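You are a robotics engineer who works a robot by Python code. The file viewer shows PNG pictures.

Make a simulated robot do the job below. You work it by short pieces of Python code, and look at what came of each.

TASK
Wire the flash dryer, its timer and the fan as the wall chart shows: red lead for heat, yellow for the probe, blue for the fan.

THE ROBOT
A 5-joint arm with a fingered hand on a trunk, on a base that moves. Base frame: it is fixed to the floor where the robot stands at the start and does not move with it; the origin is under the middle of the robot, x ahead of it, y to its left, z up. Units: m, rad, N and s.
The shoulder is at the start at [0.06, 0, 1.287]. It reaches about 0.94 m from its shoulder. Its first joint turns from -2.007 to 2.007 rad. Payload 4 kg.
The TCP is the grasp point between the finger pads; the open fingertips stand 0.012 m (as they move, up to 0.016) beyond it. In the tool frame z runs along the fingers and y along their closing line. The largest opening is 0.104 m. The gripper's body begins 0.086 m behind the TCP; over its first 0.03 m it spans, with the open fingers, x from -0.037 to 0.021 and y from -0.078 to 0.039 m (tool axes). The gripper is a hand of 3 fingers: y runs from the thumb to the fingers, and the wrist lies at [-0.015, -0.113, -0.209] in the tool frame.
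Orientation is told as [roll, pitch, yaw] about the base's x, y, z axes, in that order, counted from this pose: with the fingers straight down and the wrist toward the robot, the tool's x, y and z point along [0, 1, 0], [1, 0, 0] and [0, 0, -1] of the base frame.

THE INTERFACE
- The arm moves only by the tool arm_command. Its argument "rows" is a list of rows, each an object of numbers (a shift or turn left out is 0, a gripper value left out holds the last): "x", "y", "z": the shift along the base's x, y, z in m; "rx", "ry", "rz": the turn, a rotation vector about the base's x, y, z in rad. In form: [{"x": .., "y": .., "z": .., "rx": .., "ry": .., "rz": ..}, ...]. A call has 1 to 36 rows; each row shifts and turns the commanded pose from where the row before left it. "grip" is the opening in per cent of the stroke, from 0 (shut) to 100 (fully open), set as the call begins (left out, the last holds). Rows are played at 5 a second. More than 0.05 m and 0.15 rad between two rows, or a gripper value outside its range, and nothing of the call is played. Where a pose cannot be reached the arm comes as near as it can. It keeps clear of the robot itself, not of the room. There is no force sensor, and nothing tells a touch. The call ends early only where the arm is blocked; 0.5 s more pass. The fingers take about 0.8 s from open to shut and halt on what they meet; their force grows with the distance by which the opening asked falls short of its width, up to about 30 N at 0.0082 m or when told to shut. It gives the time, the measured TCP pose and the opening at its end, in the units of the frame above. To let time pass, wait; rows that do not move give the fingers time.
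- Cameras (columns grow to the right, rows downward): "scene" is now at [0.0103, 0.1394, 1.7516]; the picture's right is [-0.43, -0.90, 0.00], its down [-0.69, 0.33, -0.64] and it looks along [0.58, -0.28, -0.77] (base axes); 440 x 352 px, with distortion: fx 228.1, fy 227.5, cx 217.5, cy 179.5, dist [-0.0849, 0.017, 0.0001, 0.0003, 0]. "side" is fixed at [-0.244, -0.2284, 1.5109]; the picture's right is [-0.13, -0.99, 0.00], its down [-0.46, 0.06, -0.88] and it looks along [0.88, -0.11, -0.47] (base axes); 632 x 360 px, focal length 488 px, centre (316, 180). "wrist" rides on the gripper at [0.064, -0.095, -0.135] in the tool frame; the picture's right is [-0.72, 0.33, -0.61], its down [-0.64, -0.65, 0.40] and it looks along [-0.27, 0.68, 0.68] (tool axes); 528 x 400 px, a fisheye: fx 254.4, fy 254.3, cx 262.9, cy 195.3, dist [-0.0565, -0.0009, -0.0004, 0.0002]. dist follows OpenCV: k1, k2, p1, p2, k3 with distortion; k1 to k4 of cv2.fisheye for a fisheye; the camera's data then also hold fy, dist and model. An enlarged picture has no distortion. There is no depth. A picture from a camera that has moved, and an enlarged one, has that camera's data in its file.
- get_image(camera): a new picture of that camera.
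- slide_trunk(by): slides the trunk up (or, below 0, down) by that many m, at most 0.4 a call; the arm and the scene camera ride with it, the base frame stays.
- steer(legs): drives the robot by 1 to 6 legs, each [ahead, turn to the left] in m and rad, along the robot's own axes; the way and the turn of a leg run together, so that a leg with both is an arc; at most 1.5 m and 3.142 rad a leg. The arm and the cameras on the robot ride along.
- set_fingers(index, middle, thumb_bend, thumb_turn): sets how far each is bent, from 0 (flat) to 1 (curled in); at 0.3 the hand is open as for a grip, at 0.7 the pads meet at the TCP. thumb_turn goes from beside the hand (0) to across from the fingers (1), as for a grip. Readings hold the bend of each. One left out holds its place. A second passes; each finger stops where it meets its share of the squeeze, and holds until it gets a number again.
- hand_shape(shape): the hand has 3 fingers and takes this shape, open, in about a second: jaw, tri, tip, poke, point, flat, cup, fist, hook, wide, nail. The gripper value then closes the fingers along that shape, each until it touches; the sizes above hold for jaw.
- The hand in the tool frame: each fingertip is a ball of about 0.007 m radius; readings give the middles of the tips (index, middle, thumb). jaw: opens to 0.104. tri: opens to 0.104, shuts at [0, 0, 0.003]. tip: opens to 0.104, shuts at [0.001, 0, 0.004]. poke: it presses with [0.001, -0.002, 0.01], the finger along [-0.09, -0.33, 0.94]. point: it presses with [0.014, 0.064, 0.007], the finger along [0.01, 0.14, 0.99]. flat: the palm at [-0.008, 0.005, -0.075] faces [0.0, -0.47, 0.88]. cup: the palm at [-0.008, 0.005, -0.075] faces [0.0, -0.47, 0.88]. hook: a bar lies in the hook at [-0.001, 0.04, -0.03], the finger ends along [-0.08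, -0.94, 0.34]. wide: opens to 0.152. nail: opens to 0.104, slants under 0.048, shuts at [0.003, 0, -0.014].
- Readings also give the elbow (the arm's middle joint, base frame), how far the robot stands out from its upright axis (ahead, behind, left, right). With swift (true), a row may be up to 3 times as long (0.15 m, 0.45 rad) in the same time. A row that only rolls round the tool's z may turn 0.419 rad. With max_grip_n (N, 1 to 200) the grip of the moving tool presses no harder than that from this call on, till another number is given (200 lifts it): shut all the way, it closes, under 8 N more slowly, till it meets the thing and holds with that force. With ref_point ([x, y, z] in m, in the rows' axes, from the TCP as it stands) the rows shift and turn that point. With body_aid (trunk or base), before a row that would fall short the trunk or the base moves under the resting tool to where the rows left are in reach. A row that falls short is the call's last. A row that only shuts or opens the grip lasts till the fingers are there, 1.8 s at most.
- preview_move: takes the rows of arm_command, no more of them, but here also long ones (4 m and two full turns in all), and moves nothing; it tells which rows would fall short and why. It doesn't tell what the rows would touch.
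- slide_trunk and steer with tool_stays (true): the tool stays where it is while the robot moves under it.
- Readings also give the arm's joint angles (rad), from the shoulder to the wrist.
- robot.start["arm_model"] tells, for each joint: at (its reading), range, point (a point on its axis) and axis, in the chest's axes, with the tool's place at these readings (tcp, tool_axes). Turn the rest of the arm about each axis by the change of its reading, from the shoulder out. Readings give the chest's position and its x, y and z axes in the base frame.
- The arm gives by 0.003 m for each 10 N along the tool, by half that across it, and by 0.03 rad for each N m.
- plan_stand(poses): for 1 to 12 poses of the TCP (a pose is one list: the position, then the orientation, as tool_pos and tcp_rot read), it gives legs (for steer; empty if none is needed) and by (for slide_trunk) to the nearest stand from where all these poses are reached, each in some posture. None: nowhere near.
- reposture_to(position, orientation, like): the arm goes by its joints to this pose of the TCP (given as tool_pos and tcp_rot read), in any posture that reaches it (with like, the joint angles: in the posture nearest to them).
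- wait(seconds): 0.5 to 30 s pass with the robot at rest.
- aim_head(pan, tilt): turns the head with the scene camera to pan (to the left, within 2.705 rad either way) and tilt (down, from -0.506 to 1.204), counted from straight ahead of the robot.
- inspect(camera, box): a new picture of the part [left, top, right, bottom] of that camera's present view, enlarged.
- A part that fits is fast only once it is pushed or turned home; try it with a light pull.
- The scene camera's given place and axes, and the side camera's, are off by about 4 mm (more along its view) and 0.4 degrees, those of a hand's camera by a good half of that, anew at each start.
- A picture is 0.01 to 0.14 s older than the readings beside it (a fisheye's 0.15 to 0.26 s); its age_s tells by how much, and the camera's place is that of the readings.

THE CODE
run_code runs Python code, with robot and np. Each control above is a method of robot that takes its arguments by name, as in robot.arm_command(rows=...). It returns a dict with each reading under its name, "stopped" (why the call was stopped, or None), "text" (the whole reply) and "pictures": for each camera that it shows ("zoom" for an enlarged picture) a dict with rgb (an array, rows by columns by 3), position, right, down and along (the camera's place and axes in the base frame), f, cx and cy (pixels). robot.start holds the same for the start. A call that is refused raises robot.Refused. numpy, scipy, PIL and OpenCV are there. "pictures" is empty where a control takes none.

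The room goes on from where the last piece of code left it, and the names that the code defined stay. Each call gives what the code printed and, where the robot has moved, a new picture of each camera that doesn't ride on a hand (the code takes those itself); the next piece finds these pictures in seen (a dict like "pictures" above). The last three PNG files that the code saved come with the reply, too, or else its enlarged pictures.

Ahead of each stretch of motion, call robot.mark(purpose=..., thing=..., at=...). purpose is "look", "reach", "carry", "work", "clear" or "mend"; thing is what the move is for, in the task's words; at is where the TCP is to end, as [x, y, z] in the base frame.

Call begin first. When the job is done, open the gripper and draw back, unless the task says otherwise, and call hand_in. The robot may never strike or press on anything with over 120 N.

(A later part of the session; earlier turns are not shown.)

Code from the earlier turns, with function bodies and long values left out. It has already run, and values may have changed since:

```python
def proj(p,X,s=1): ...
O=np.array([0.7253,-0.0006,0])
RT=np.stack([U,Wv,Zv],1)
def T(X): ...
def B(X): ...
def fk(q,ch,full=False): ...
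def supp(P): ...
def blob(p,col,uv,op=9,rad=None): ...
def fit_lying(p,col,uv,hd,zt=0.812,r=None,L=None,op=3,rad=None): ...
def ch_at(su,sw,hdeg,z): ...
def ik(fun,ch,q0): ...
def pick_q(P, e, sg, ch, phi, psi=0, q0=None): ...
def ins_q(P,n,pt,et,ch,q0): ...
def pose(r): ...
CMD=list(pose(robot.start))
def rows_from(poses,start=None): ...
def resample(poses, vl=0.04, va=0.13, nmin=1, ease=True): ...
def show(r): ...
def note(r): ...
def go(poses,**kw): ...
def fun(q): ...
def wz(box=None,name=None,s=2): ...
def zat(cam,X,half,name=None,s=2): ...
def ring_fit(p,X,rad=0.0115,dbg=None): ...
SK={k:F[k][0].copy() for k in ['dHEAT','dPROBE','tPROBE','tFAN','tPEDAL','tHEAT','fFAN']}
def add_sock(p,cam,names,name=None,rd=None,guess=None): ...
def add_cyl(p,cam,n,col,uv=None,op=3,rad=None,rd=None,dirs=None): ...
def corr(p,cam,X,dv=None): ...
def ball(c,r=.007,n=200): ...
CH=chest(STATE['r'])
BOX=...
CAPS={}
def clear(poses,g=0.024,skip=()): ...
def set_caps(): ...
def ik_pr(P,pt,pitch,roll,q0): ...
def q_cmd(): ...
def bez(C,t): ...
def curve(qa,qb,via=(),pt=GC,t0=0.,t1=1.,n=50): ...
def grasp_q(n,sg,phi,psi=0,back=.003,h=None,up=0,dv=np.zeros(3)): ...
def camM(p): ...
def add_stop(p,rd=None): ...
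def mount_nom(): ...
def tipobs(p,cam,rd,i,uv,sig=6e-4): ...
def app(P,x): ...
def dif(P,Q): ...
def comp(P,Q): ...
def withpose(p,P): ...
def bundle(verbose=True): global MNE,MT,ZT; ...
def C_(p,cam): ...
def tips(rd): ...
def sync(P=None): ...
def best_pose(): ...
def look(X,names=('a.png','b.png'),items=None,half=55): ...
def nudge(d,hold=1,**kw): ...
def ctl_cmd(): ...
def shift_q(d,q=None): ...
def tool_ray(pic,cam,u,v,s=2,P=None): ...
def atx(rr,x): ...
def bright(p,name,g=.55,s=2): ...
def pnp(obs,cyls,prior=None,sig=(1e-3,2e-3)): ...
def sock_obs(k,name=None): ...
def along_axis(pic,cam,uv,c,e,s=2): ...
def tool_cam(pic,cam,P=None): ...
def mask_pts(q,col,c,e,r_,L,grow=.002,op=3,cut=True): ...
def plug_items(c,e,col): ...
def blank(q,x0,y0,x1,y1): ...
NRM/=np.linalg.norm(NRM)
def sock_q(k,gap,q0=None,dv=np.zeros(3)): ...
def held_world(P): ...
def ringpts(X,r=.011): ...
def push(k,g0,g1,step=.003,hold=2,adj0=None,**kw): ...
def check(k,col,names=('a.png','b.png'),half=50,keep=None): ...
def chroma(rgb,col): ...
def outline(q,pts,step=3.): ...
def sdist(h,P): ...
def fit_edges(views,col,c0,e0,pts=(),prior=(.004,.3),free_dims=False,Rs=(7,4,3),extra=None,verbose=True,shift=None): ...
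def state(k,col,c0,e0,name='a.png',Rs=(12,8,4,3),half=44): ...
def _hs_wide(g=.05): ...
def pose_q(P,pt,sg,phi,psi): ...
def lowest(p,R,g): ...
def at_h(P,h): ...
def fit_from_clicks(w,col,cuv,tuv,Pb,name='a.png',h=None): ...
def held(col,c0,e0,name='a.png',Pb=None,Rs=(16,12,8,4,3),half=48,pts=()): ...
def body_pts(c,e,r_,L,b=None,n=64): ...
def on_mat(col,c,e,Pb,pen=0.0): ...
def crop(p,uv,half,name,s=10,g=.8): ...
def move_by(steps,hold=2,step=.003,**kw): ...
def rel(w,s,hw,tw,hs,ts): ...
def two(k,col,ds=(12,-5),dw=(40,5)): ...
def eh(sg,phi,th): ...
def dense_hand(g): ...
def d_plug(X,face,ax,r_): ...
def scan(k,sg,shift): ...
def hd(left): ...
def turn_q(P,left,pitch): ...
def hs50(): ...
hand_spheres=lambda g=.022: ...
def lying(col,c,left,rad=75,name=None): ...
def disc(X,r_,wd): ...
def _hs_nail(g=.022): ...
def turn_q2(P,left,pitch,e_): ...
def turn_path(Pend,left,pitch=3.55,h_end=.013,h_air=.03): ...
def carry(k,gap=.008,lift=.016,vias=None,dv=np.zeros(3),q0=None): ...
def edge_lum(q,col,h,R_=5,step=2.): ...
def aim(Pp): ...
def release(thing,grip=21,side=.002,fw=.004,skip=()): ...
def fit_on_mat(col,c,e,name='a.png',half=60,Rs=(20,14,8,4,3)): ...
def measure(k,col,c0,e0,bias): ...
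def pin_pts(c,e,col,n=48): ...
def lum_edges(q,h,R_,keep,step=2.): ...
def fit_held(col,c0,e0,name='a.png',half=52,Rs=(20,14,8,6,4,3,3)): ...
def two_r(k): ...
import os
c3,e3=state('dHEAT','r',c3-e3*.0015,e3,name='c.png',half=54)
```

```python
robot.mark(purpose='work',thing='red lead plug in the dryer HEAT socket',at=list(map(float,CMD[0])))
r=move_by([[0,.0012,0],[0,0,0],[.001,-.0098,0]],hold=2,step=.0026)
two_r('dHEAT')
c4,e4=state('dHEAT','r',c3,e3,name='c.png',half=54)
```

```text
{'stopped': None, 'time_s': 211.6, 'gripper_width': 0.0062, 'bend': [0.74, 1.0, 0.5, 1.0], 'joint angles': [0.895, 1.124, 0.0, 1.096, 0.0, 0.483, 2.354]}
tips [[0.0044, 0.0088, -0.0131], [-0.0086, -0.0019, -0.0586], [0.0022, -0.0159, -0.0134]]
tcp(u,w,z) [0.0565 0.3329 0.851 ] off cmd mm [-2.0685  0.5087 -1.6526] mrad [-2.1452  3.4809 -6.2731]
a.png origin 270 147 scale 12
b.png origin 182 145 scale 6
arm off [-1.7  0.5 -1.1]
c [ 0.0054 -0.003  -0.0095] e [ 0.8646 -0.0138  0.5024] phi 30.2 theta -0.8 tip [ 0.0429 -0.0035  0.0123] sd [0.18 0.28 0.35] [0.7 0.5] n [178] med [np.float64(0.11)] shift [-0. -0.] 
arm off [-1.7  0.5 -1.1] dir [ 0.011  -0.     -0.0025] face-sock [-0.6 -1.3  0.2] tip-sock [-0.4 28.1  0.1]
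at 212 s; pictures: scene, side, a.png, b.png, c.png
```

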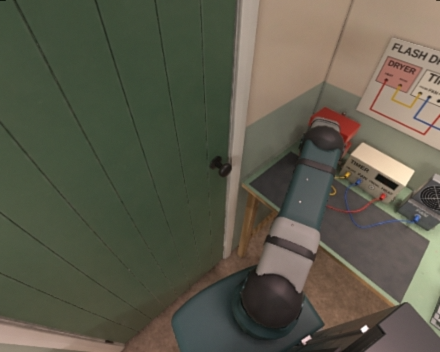

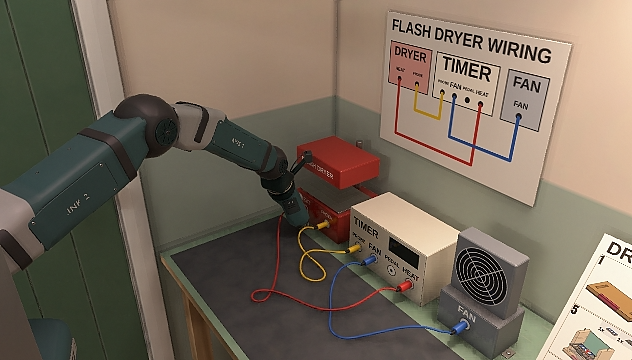

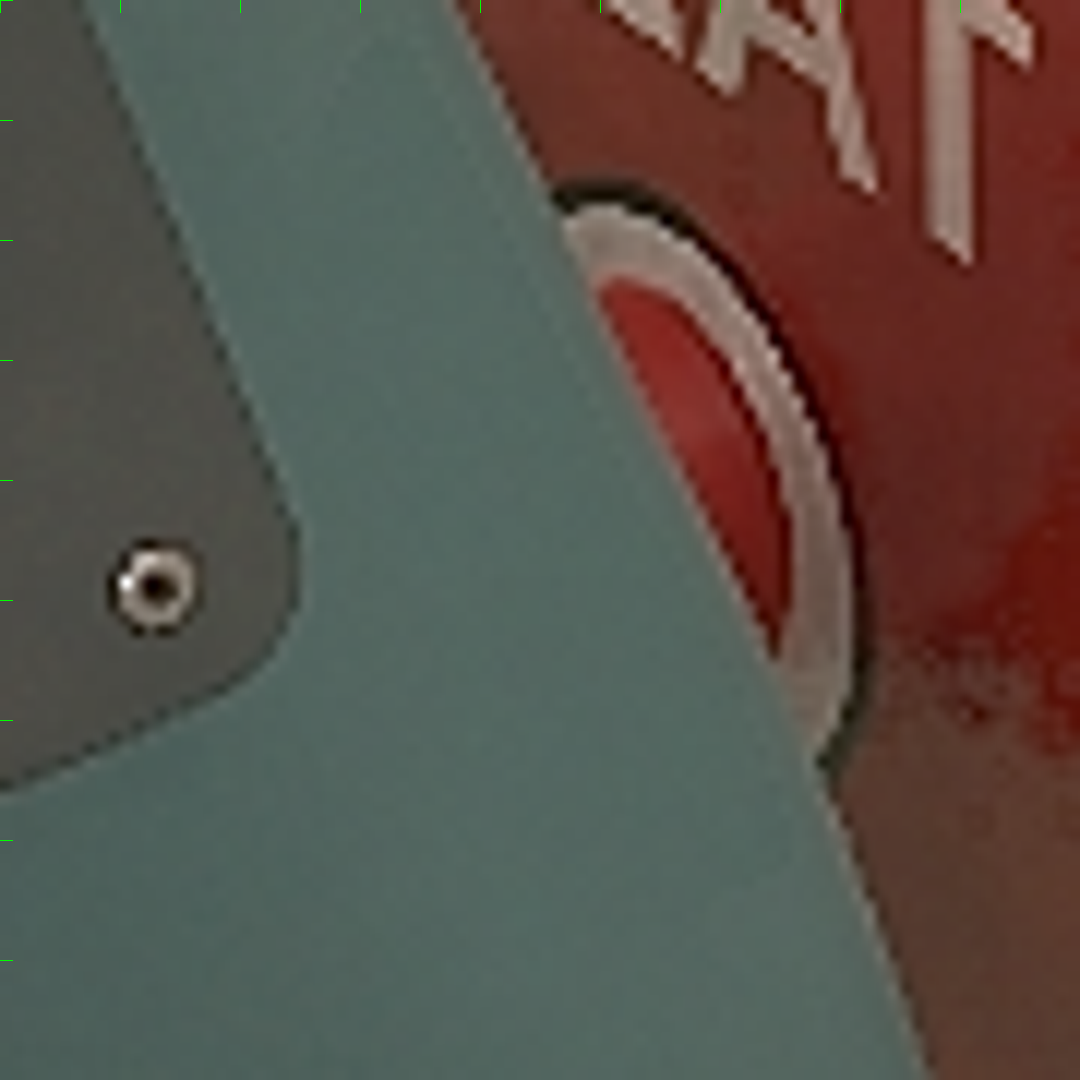

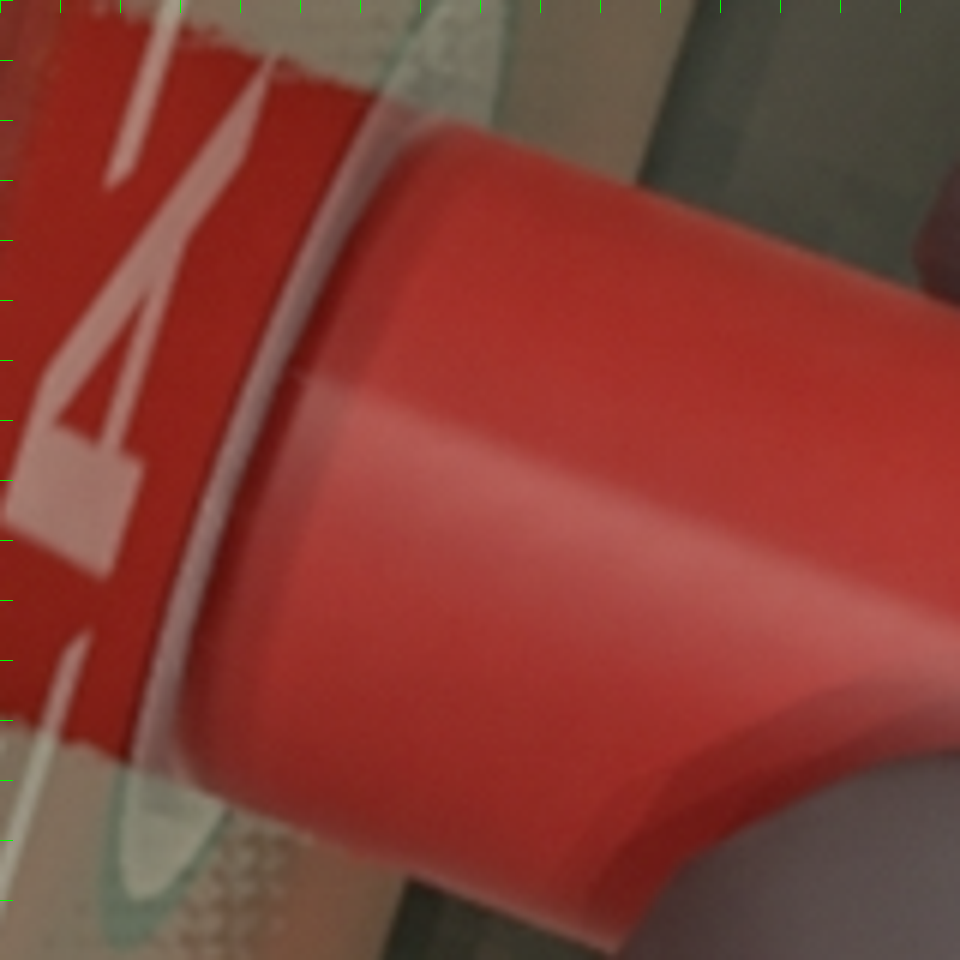

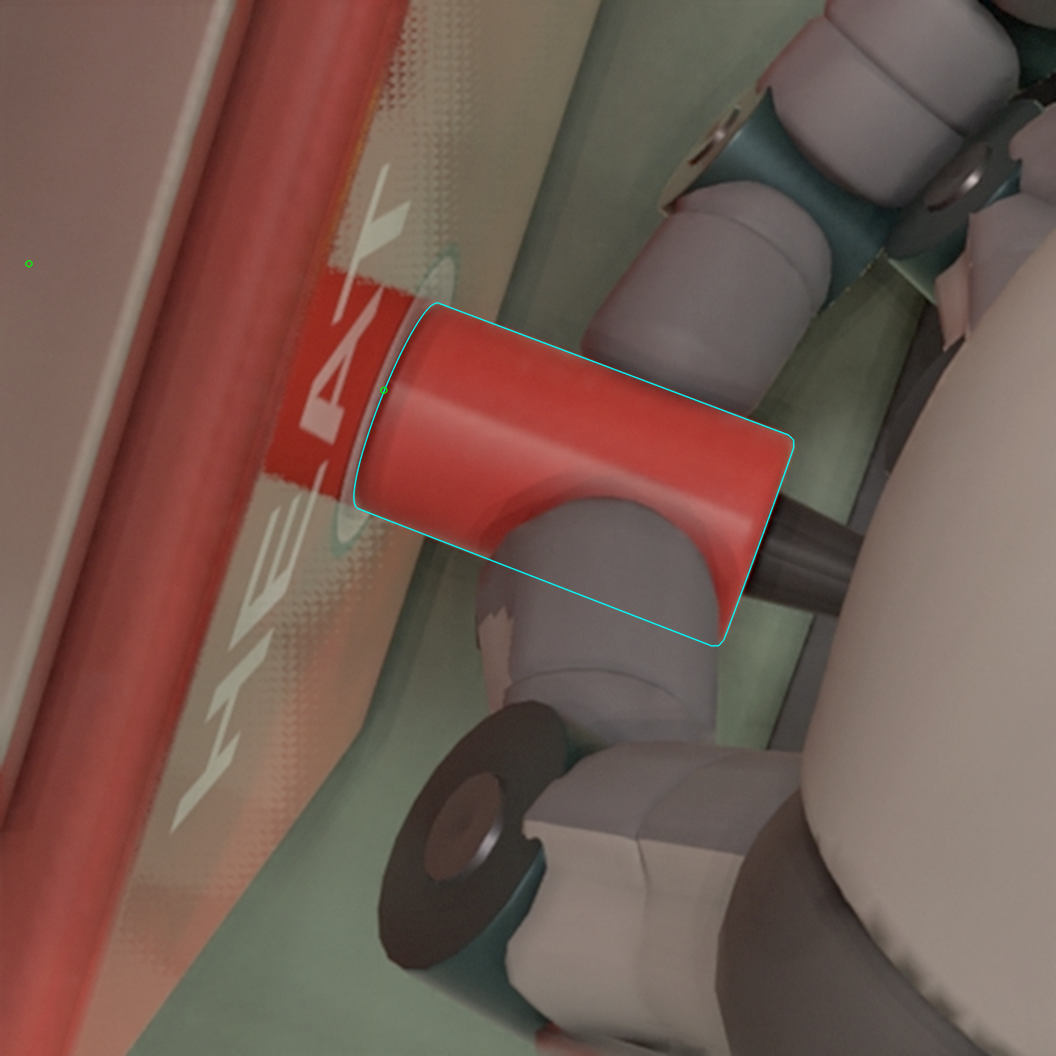

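```python
r=move_by([[-.0005,-.0022,0]],hold=2,step=.0026)
two_r('dHEAT')
c4,e4=state('dHEAT','r',c4,e4,name='c.png',half=54)
```

```text
{'stopped': None, 'time_s': 212.3, 'gripper_width': 0.0059, 'bend': [0.74, 1.0, 0.5, 1.0], 'joint angles': [0.894, 1.121, 0.0, 1.101, 0.0, 0.478, 2.354]}
tips [[0.0044, 0.0088, -0.0131], [-0.0086, -0.0019, -0.0586], [0.0027, -0.015, -0.0135]]
tcp(u,w,z) [0.0572 0.3326 0.852 ] off cmd mm [-0.8558  2.3299 -0.6588] mrad [-2.7085  4.5735 -5.4861]
a.png origin 270 147 scale 12
b.png origin 185 146 scale 6
arm off [-0.9  2.4 -0.8]
c [ 0.006  -0.0029 -0.0093] e [0.8666 0.0016 0.4991] phi 29.9 theta 0.1 tip [ 0.0436 -0.0029  0.0124] sd [0.13 0.23 0.29] [0.4 0.3] n [191] med [np.float64(0.11)] shift [-0. -0.] 
arm off [-0.9  2.4 -0.8] dir [ 0.024  -0.0002 -0.0124] face-sock [-0.  -0.9  0.3] tip-sock [ 0.5 28.6 -0. ]
at 212 s; pictures: scene, side, a.png, b.png, c.png
```

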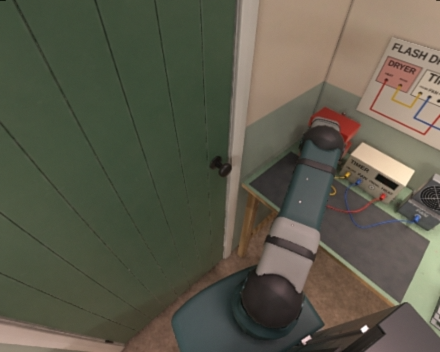

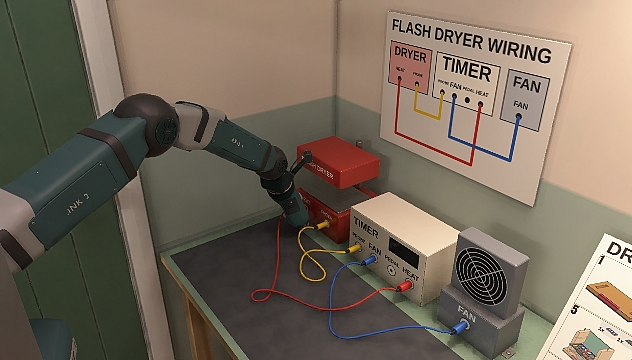

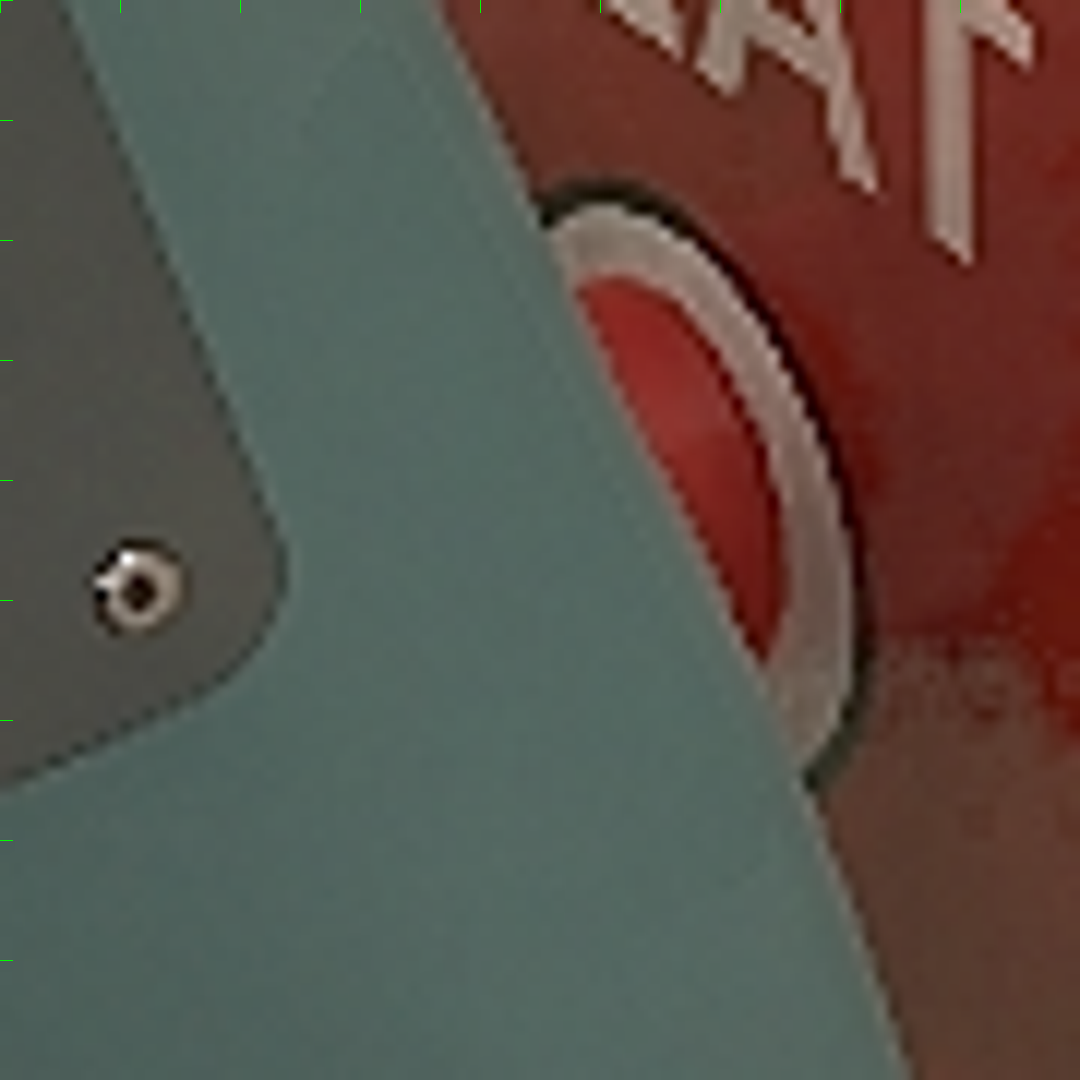

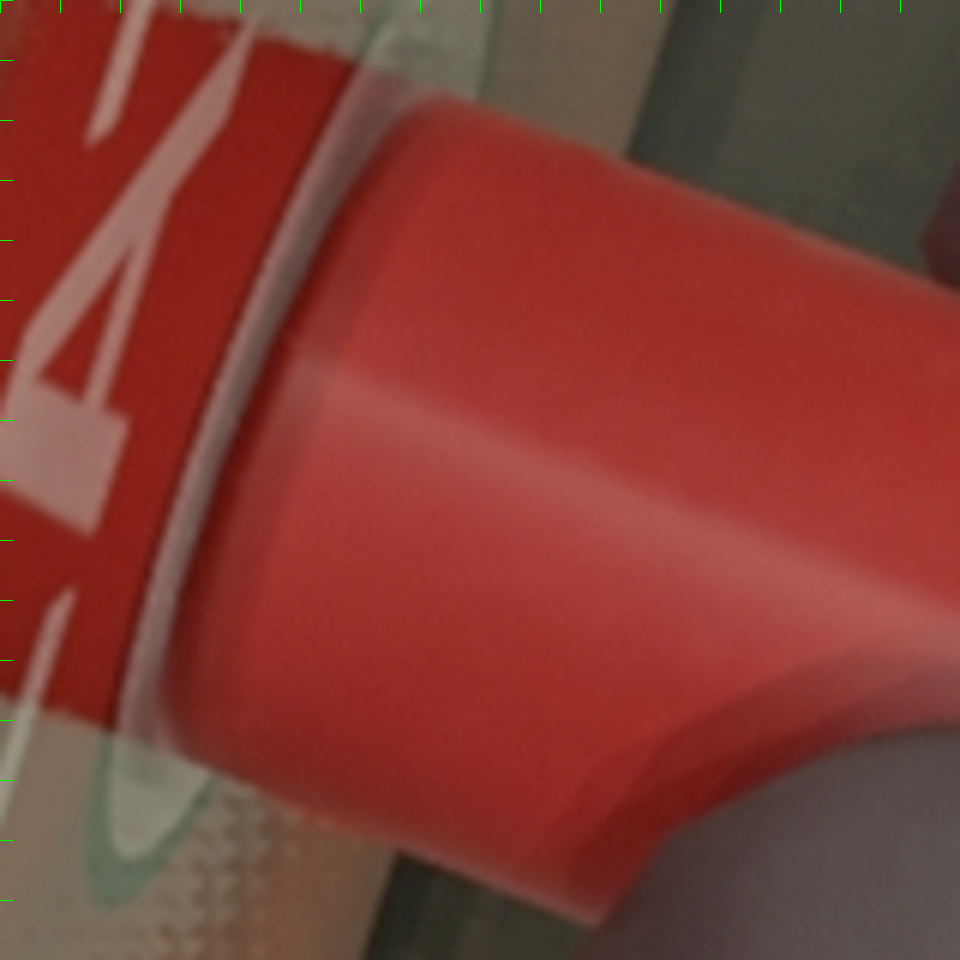

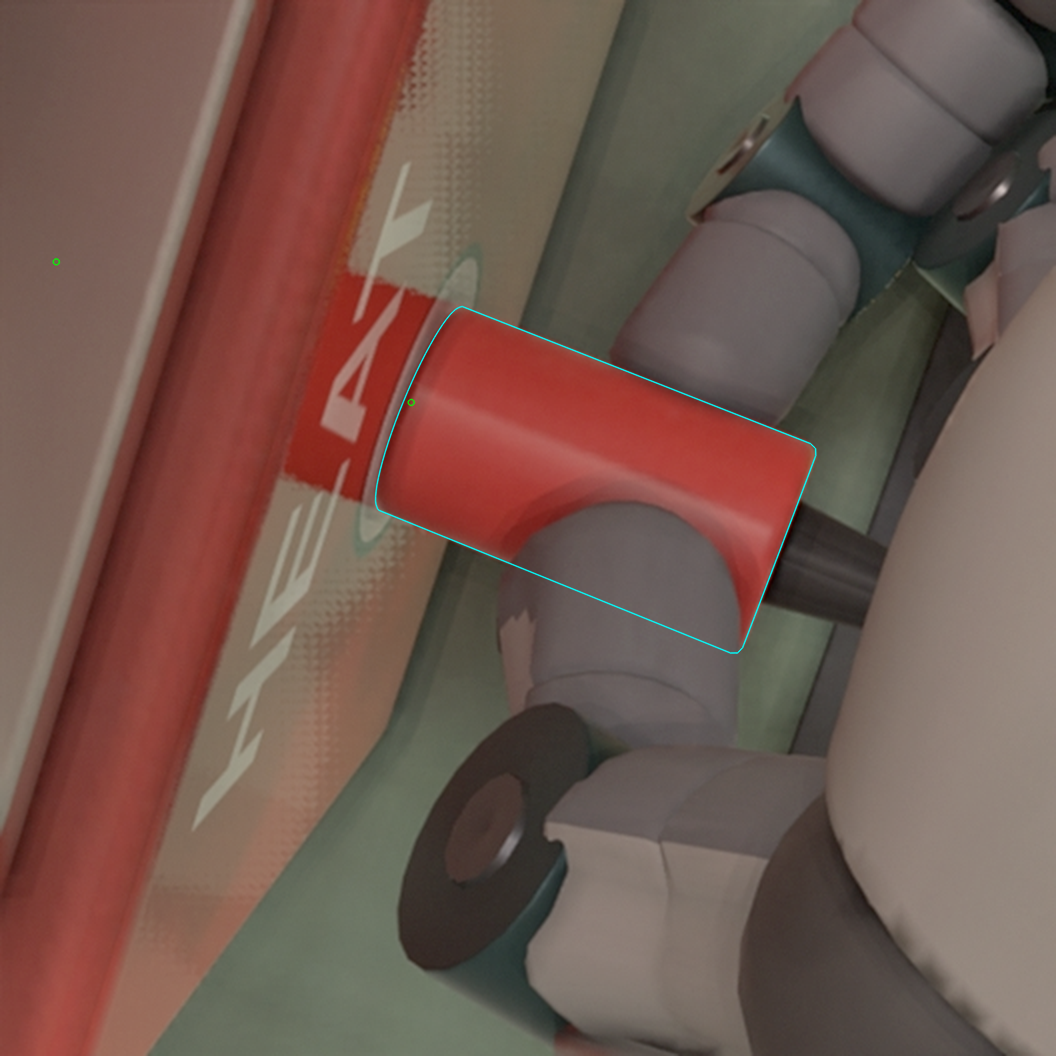

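```python
print({k:(T(v[0]).round(3),T(v[1]).round(3),v[2]) for k,v in CAPS.items()})
print(BOX)
q=q_cmd(); p,R=fk(q,CH); print(T(p), (RT.T@R).round(2))
s=robot.inspect(camera='side',box=[235,150,375,290])
```

```text
{'r1': (array([0.434, 0.35 , 0.86 ]), array([0.434, 0.312, 0.86 ]), 0.008), 'r2': (array([0.111, 0.172, 0.831]), array([0.093, 0.179, 0.831]), 0.008), 'b1': (array([0.327, 0.35 , 0.86 ]), array([0.327, 0.312, 0.86 ]), 0.0068), 'b2': (array([0.574, 0.351, 0.861]), array([0.574, 0.313, 0.861]), 0.0068), 'y1': (array([0.274, 0.349, 0.86 ]), array([0.274, 0.311, 0.86 ]), 0.006), 'y2': (array([0.154, 0.349, 0.86 ]), array([0.154, 0.311, 0.86 ]), 0.006), 'yc0': (array([0.151, 0.313, 0.86 ]), array([0.136, 0.302, 0.858]), 0.002), 'yc1': (array([0.136, 0.302, 0.858]), array([0.133, 0.287, 0.853]), 0.002), 'yc2': (array([0.133, 0.287, 0.853]), array([0.145, 0.271, 0.845]), 0.002), 'yc3': (array([0.145, 0.271, 0.845]), array([0.165, 0.264, 0.835]), 0.002), 'yc4': (array([0.165, 0.264, 0.835]), array([0.186, 0.265, 0.827]), 0.002)}
{'dryer': ([0.02, 0.348, 0.8], [0.2, 0.5, 0.905]), 'head': ([0.02, 0.35, 0.97], [0.2, 0.48, 1.025]), 'timer': ([0.24, 0.349, 0.8], [0.462, 0.5, 0.95]), 'fanb': ([0.508, 0.35, 0.8], [0.64, 0.45, 0.9]), 'fan': ([0.51, 0.37, 0.8], [0.64, 0.43, 1.04]), 'wall': ([-0.3, -1, 0], [-0.03, 1, 2]), 'mat': ([-0.1, -0.02, 0.5], [2, 1, np.float64(0.8227459274496036)])}
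[0.058  0.3302 0.8527] [[ 0.4   0.62 -0.67]
 [ 0.87 -0.01  0.5 ]
 [ 0.3  -0.78 -0.54]]
at 212 s; pictures: 898_zoom.png
```

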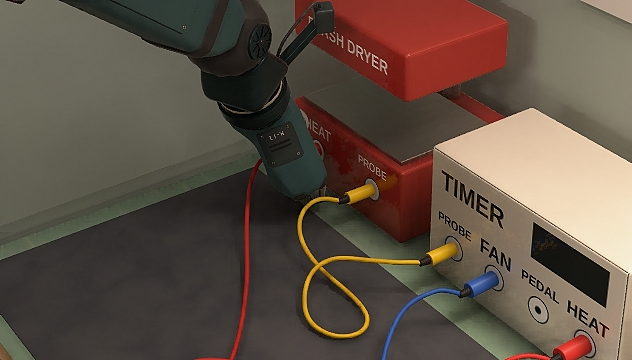

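```python
CAPS['r2']=(SK['dHEAT'],SK['dHEAT']-NRM*.030,.008)
CAPS['r2b']=(SK['dHEAT']-NRM*.030,SK['dHEAT']-NRM*.044,.004)
cam=s['pictures']['zoom']
def ray(c,px):
    d=np.array(c['along'])+np.array(c['right'])*(px[0]-c['cx'])/c['f']+np.array(c['down'])*(px[1]-c['cy'])/c['f']; return np.array(c['position']),d/np.linalg.norm(d)
for px in [(262,162),(250,185),(247,220),(246,270),(243,320),(233,358)]:
    o,d=ray(cam,px)
    print(px,[T(o+d*(z-o[2])/d[2]).round(3) for z in (.86,.845,.825)])
def minclr(poses,g):
    P,rr=hand_spheres(g); out={}
    for j,(p,R) in enumerate(poses):
        X=(p+P@R.T-O)@RT
        for k,(lo,hi) in BOX.items():
            d=np.linalg.norm(np.maximum(np.maximum(np.array(lo)-X,X-np.array(hi)),0),axis=1)-rr
            out.setdefault(k,[]).append(d.min())
        for k,(a,b,r_) in CAPS.items():
            a,b=T(a),T(b); t=np.clip((X-a)@(b-a)/((b-a)@(b-a)),0,1); d=np.linalg.norm(X-a-np.outer(t,b-a),axis=1)-rr-r_
            out.setdefault(k,[]).append(d.min())
    return {k:np.round(np.array(v)*1e3).astype(int) for k,v in out.items() if min(v)<.025}
q0=shift_q([.0003,.003,0])
for name,pts in {'a':[(0,0,0),(-.001,-.001,.002),(.003,-.004,.007),(.008,-.009,.015),(.012,-.018,.028),(.014,-.03,.048),(.014,-.05,.075)],
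                 'b':[(0,0,0),(-.001,-.001,.002),(.002,-.005,.006),(.006,-.014,.012),(.008,-.028,.022),(.008,-.045,.04),(.01,-.065,.07)]}.items():
    P=[fk(shift_q(d,q0),CH) for d in pts]; print(name); 
    for k,v in minclr(P,.025).items(): print('  ',k,v)
```

```text
(262, 162) [array([0.059, 0.29 , 0.86 ]), array([0.038, 0.303, 0.845]), array([0.01 , 0.32 , 0.825])]
(250, 185) [array([0.088, 0.259, 0.86 ]), array([0.067, 0.271, 0.845]), array([0.041, 0.286, 0.825])]
(247, 220) [array([0.136, 0.225, 0.86 ]), array([0.117, 0.236, 0.845]), array([0.092, 0.251, 0.825])]
(246, 270) [array([0.2  , 0.185, 0.86 ]), array([0.183, 0.195, 0.845]), array([0.159, 0.208, 0.825])]
(243, 320) [array([0.256, 0.147, 0.86 ]), array([0.24 , 0.156, 0.845]), array([0.218, 0.169, 0.825])]
(233, 358) [array([0.291, 0.116, 0.86 ]), array([0.276, 0.125, 0.845]), array([0.255, 0.136, 0.825])]
a
   dryer [13 14 16 21 30 43 65]
   head [11 12 17 25 40 52 67]
   mat [ 1  3  8 16 29 49 76]
   r2 [ 1  1  5  9 18 35 63]
   y2 [ 9 11  8  7 12 22 51]
   yc0 [ 1  1 -2  2 -2 15 48]
   yc1 [ 1  1 -2  2 -2 14 46]
   yc2 [ 8 11 11 12  8 17 46]
   yc3 [18 20 22 27 29 33 53]
   r2b [ 2  2  8 13 21 35 61]
b
   dryer [13 14 18 27 41 58 79]
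   head [11 12 17 28 45 68 82]
   mat [ 1  3  7 13 23 41 71]
   r2 [ 1  1  4  7 16 35 67]
   y2 [ 9 11  9 10 20 32 58]
   yc0 [ 1  1 -3  0  5 21 53]
   yc1 [ 1  1 -3  0 -1 12 47]
   yc2 [ 8 11 11  8  0 12 47]
   yc3 [18 20 22 26 22 24 51]
   r2b [ 2  2  7 11 15 31 62]
at 212 s; pictures: none, as the robot has not moved
```

```python
rc=[(.064,.305,.86),(.061,.287,.857),(.069,.27,.843),(.092,.251,.825),(.159,.208,.825)]
for i in range(4): CAPS['rc%d'%i]=(B(rc[i]),B(rc[i+1]),.002)
for name,pts in {'c':[(0,0,0),(-.0015,-.001,.002),(-.001,-.004,.006),(.002,-.007,.012),(.005,-.011,.021),(.006,-.018,.034),(.006,-.032,.055),(.008,-.05,.08)],
                 'd':[(0,0,0),(-.0015,-.001,.002),(0,-.003,.006),(.003,-.005,.012),(.006,-.008,.021),(.007,-.014,.034),(.007,-.028,.055),(.008,-.05,.08)]}.items():
    P=[fk(shift_q(d,q0),CH) for d in pts]; print(name); 
    for k,v in minclr(P,.025).items(): print('  ',k,v)
```

```text
c
   dryer [13 14 17 20 24 31 45 66]
   head [11 12 16 22 30 43 51 66]
   mat [ 1  3  7 13 22 35 56 81]
   r2 [ 1  1  2  3  7 16 37 64]
   y2 [ 9 11 12 11 14 19 32 56]
   yc0 [ 1  1  0  1  7  5 24 53]
   yc1 [ 1  1  0  1  7  5 24 51]
   yc2 [ 8 11 12 13 15 13 25 51]
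   yc3 [18 20 23 27 33 34 41 60]
   r2b [ 2  2  5  7 11 19 36 61]
   rc0 [ 6  5  7 14 17 22 39 63]
   rc1 [20 19 19 22 29 33 42 63]
d
   dryer [13 14 16 17 20 27 41 66]
   head [11 12 15 20 27 40 48 66]
   mat [ 1  3  7 13 22 35 56 81]
   r2 [ 1  1  3  4  8 16 36 64]
   y2 [ 9 11 11  9 12 17 30 56]
   yc0 [ 1  1  0  1  8  5 22 53]
   yc1 [ 1  1  0  1  8  5 22 51]
   yc2 [ 8 11 13 13 18 15 26 51]
   yc3 [18 20 23 27 33 37 42 60]
   r2b [ 2  2  5  9 12 20 36 61]
   rc0 [ 6  5  8 14 19 24 39 63]
   rc1 [20 19 20 24 30 34 44 63]
at 212 s; pictures: none, as the robot has not moved
```

```python
r=move_by([[.0003,.0035,0]],hold=0,step=.004)
q0=q_cmd()
pts=[(-.0008,-.0006,.001),(-.0015,-.001,.002),(-.0015,-.001,.002),(0,-.003,.006),(.003,-.005,.012),(.006,-.008,.021),(.007,-.014,.034),(.007,-.028,.055),(.008,-.05,.08)]
P=[fk(shift_q(d,q0),CH) for d in pts]
qa=shift_q(pts[-1],q0); qb=shift_q([.04,-.15,.19],q0)
P2=resample(curve(qa,qb),.04,.13)
clear(P,.025); clear(P2,.05)
robot.mark(purpose='clear',thing='red lead at dryer HEAT',at=list(map(float,P2[-1][0])))
r=go(P,grip=25)
if not r['stopped']:
    r=go(P2,grip=100)
```

```text
{'stopped': None, 'time_s': 213.0, 'gripper_width': 0.0062, 'bend': [0.74, 1.0, 0.5, 1.0], 'joint angles': [0.897, 1.126, 0.0, 1.093, 0.0, 0.485, 2.351]}
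tips [[0.0044, 0.0088, -0.0131], [-0.0086, -0.0019, -0.0586], [0.0024, -0.0149, -0.014]]
tcp(u,w,z) [0.0574 0.3327 0.8519] off cmd mm [-0.983  -1.0413 -0.7511] mrad [-3.4752  0.7316 -3.7129]
clearance mm (row, part): {'dryer': (np.float64(12.6), 0, 1), 'head': (np.float64(11.1), 0, 21), 'mat': (np.float64(2.0), 0, 4), 'r2': (np.float64(0.4), 0, 10), 'y2': (np.float64(9.3), 4, 5), 'yc0': (np.float64(0.3), 3, 5), 'yc1': (np.float64(0.3), 3, 5), 'yc2': (np.float64(9.4), 0, 9), 'yc3': (np.float64(19.4), 0, 9), 'r2b': (np.float64(2.0), 1, 10), 'rc0': (np.float64(5.3), 1, 10), 'rc1': (np.float64(19.5), 1, 10)}
clearance mm (row, part): {}
{'stopped': None, 'time_s': 215.3, 'gripper_width': 0.0261, 'bend': [0.71, 0.93, 0.5, 1.0], 'joint angles': [0.881, 0.841, 0.0, 1.398, 0.0, 0.464, 2.347]}
tips [[0.0026, 0.0194, -0.0135], [-0.0093, -0.0044, -0.0478], [0.0024, -0.0207, -0.0145]]
tcp(u,w,z) [0.065  0.2841 0.9319] off cmd mm [-1.2934  0.5406 -0.7512] mrad [-0.9912  1.6411  0.5845]
{'stopped': None, 'time_s': 216.9, 'gripper_width': 0.1006, 'bend': [0.31, 0.93, 0.3, 0.97], 'joint angles': [0.867, 0.398, 0.0, 1.806, 0.0, 0.499, 2.344]}
tips [[0.0002, 0.056, 0.0029], [-0.0093, -0.0044, -0.0478], [0.0001, -0.0606, 0.0019]]
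tcp(u,w,z) [0.0995 0.1834 1.045 ] off cmd mm [ 1.3059 -0.0309  2.3487] mrad [ 0.2279  1.6314 -4.0187]
at 217 s; pictures: scene, side
```

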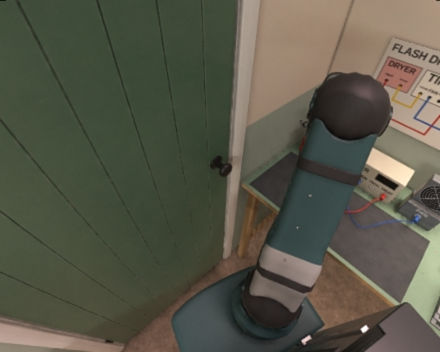

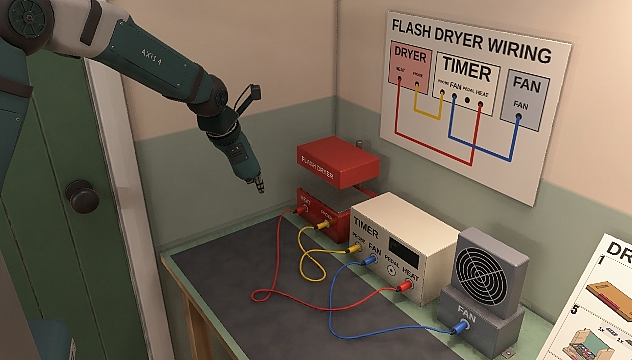

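```python
from PIL import Image
tiles=[]
for k in ('dHEAT','dPROBE','tPROBE','tFAN','tHEAT','fFAN'):
    s=zat('side',SK[k],53); Sc=C_(s,'side'); c=proj(Sc,SK[k]-NRM*.008)
    im=Image.fromarray(s['rgb']); h=70
    tiles.append(im.crop((int(c[0]-h),int(c[1]-h),int(c[0]+h),int(c[1]+h))).resize((490,490),Image.BICUBIC))
W_=Image.new('RGB',(1470,980))
for i,t in enumerate(tiles): W_.paste(t,((i%3)*490,(i//3)*490))
W_.save('a.png')
s=robot.inspect(camera='side',box=[370,5,590,210]); Image.fromarray(s['pictures']['zoom']['rgb']).resize((1264,720),Image.BICUBIC).save('b.png')
s=robot.inspect(camera='side',box=[230,170,540,350]); Image.fromarray(s['pictures']['zoom']['rgb']).resize((1264,720),Image.BICUBIC).save('c.png')
```

```text
at 217 s; pictures: a.png, b.png, c.png
```

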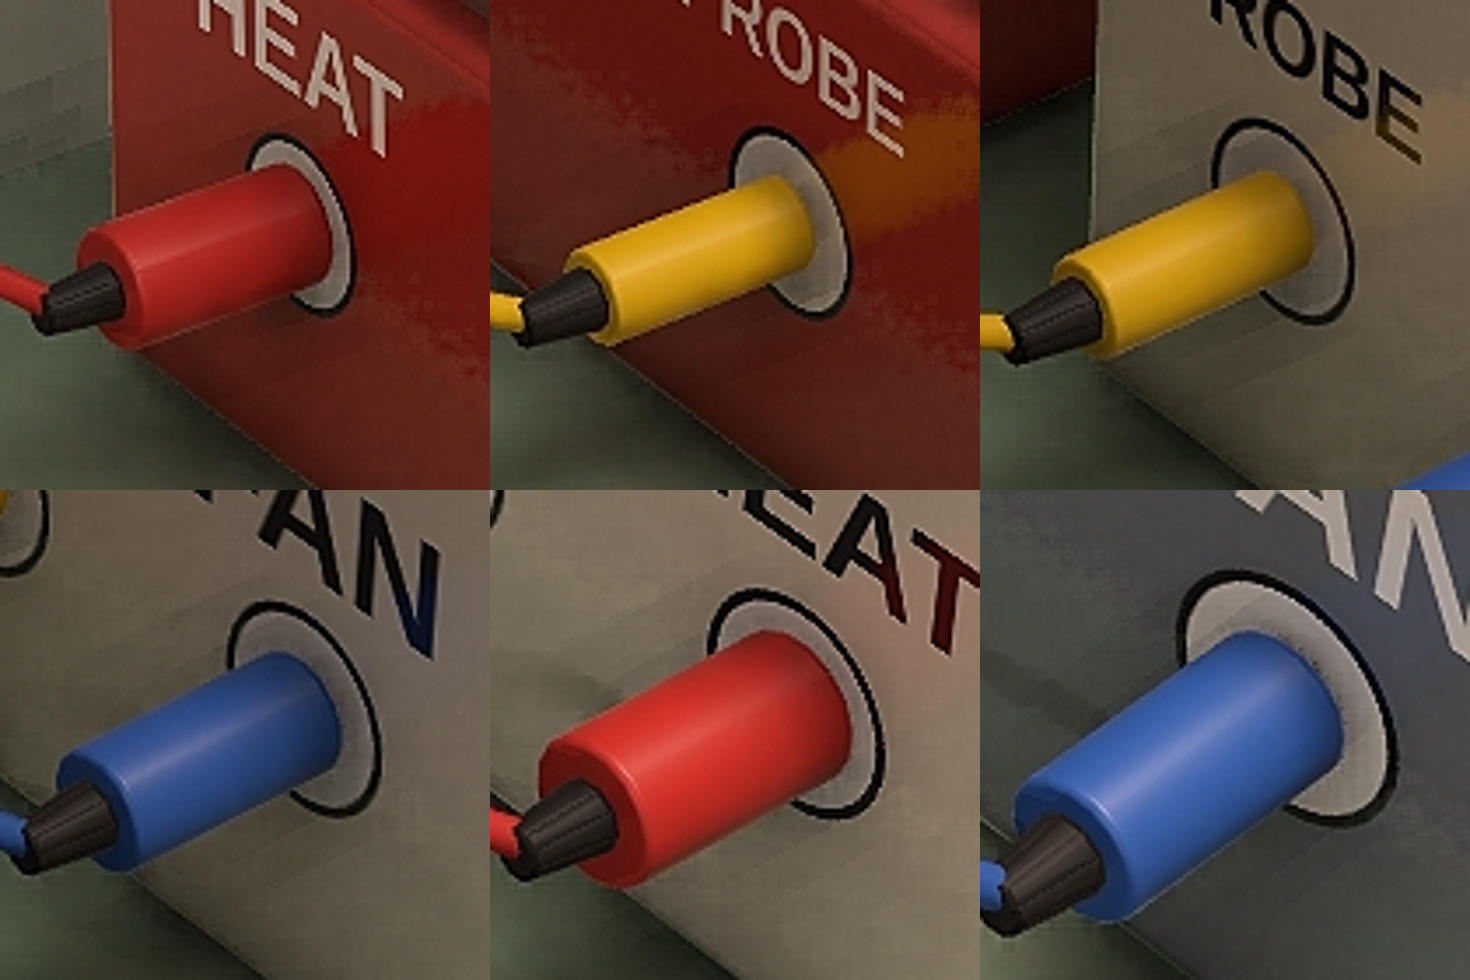

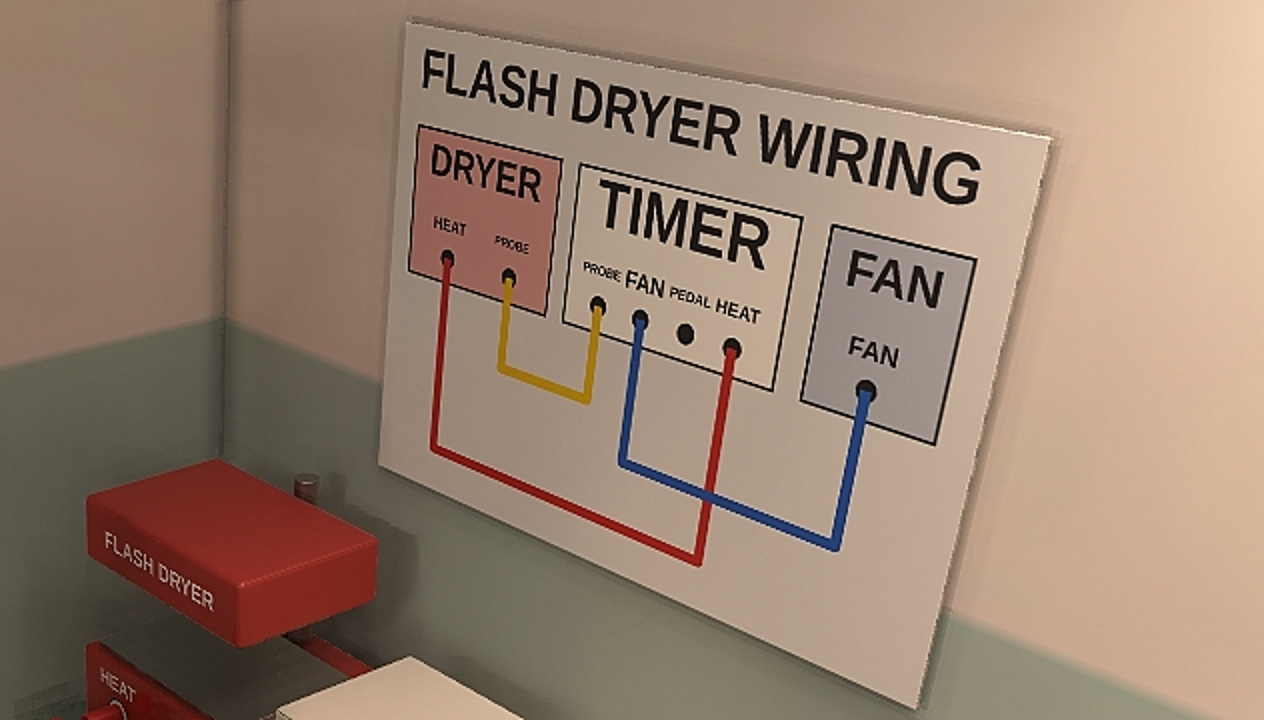

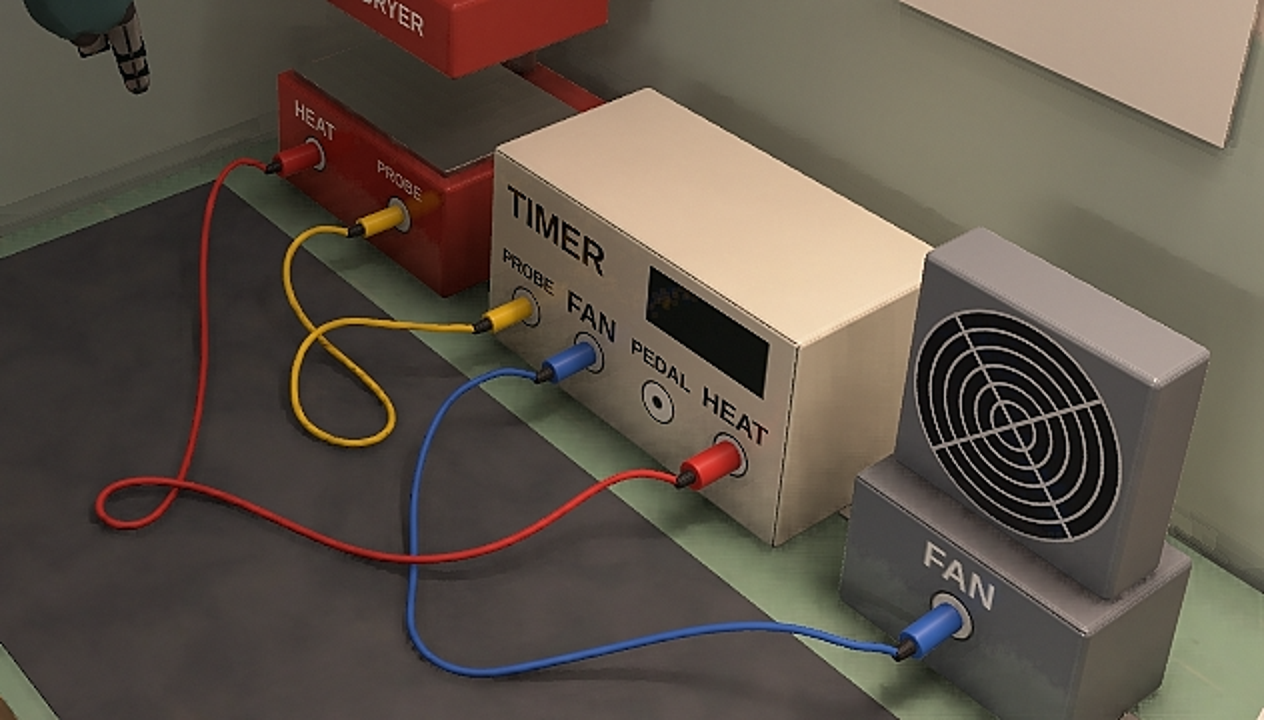

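Request:
hand_in()

```text
Handed in.
```

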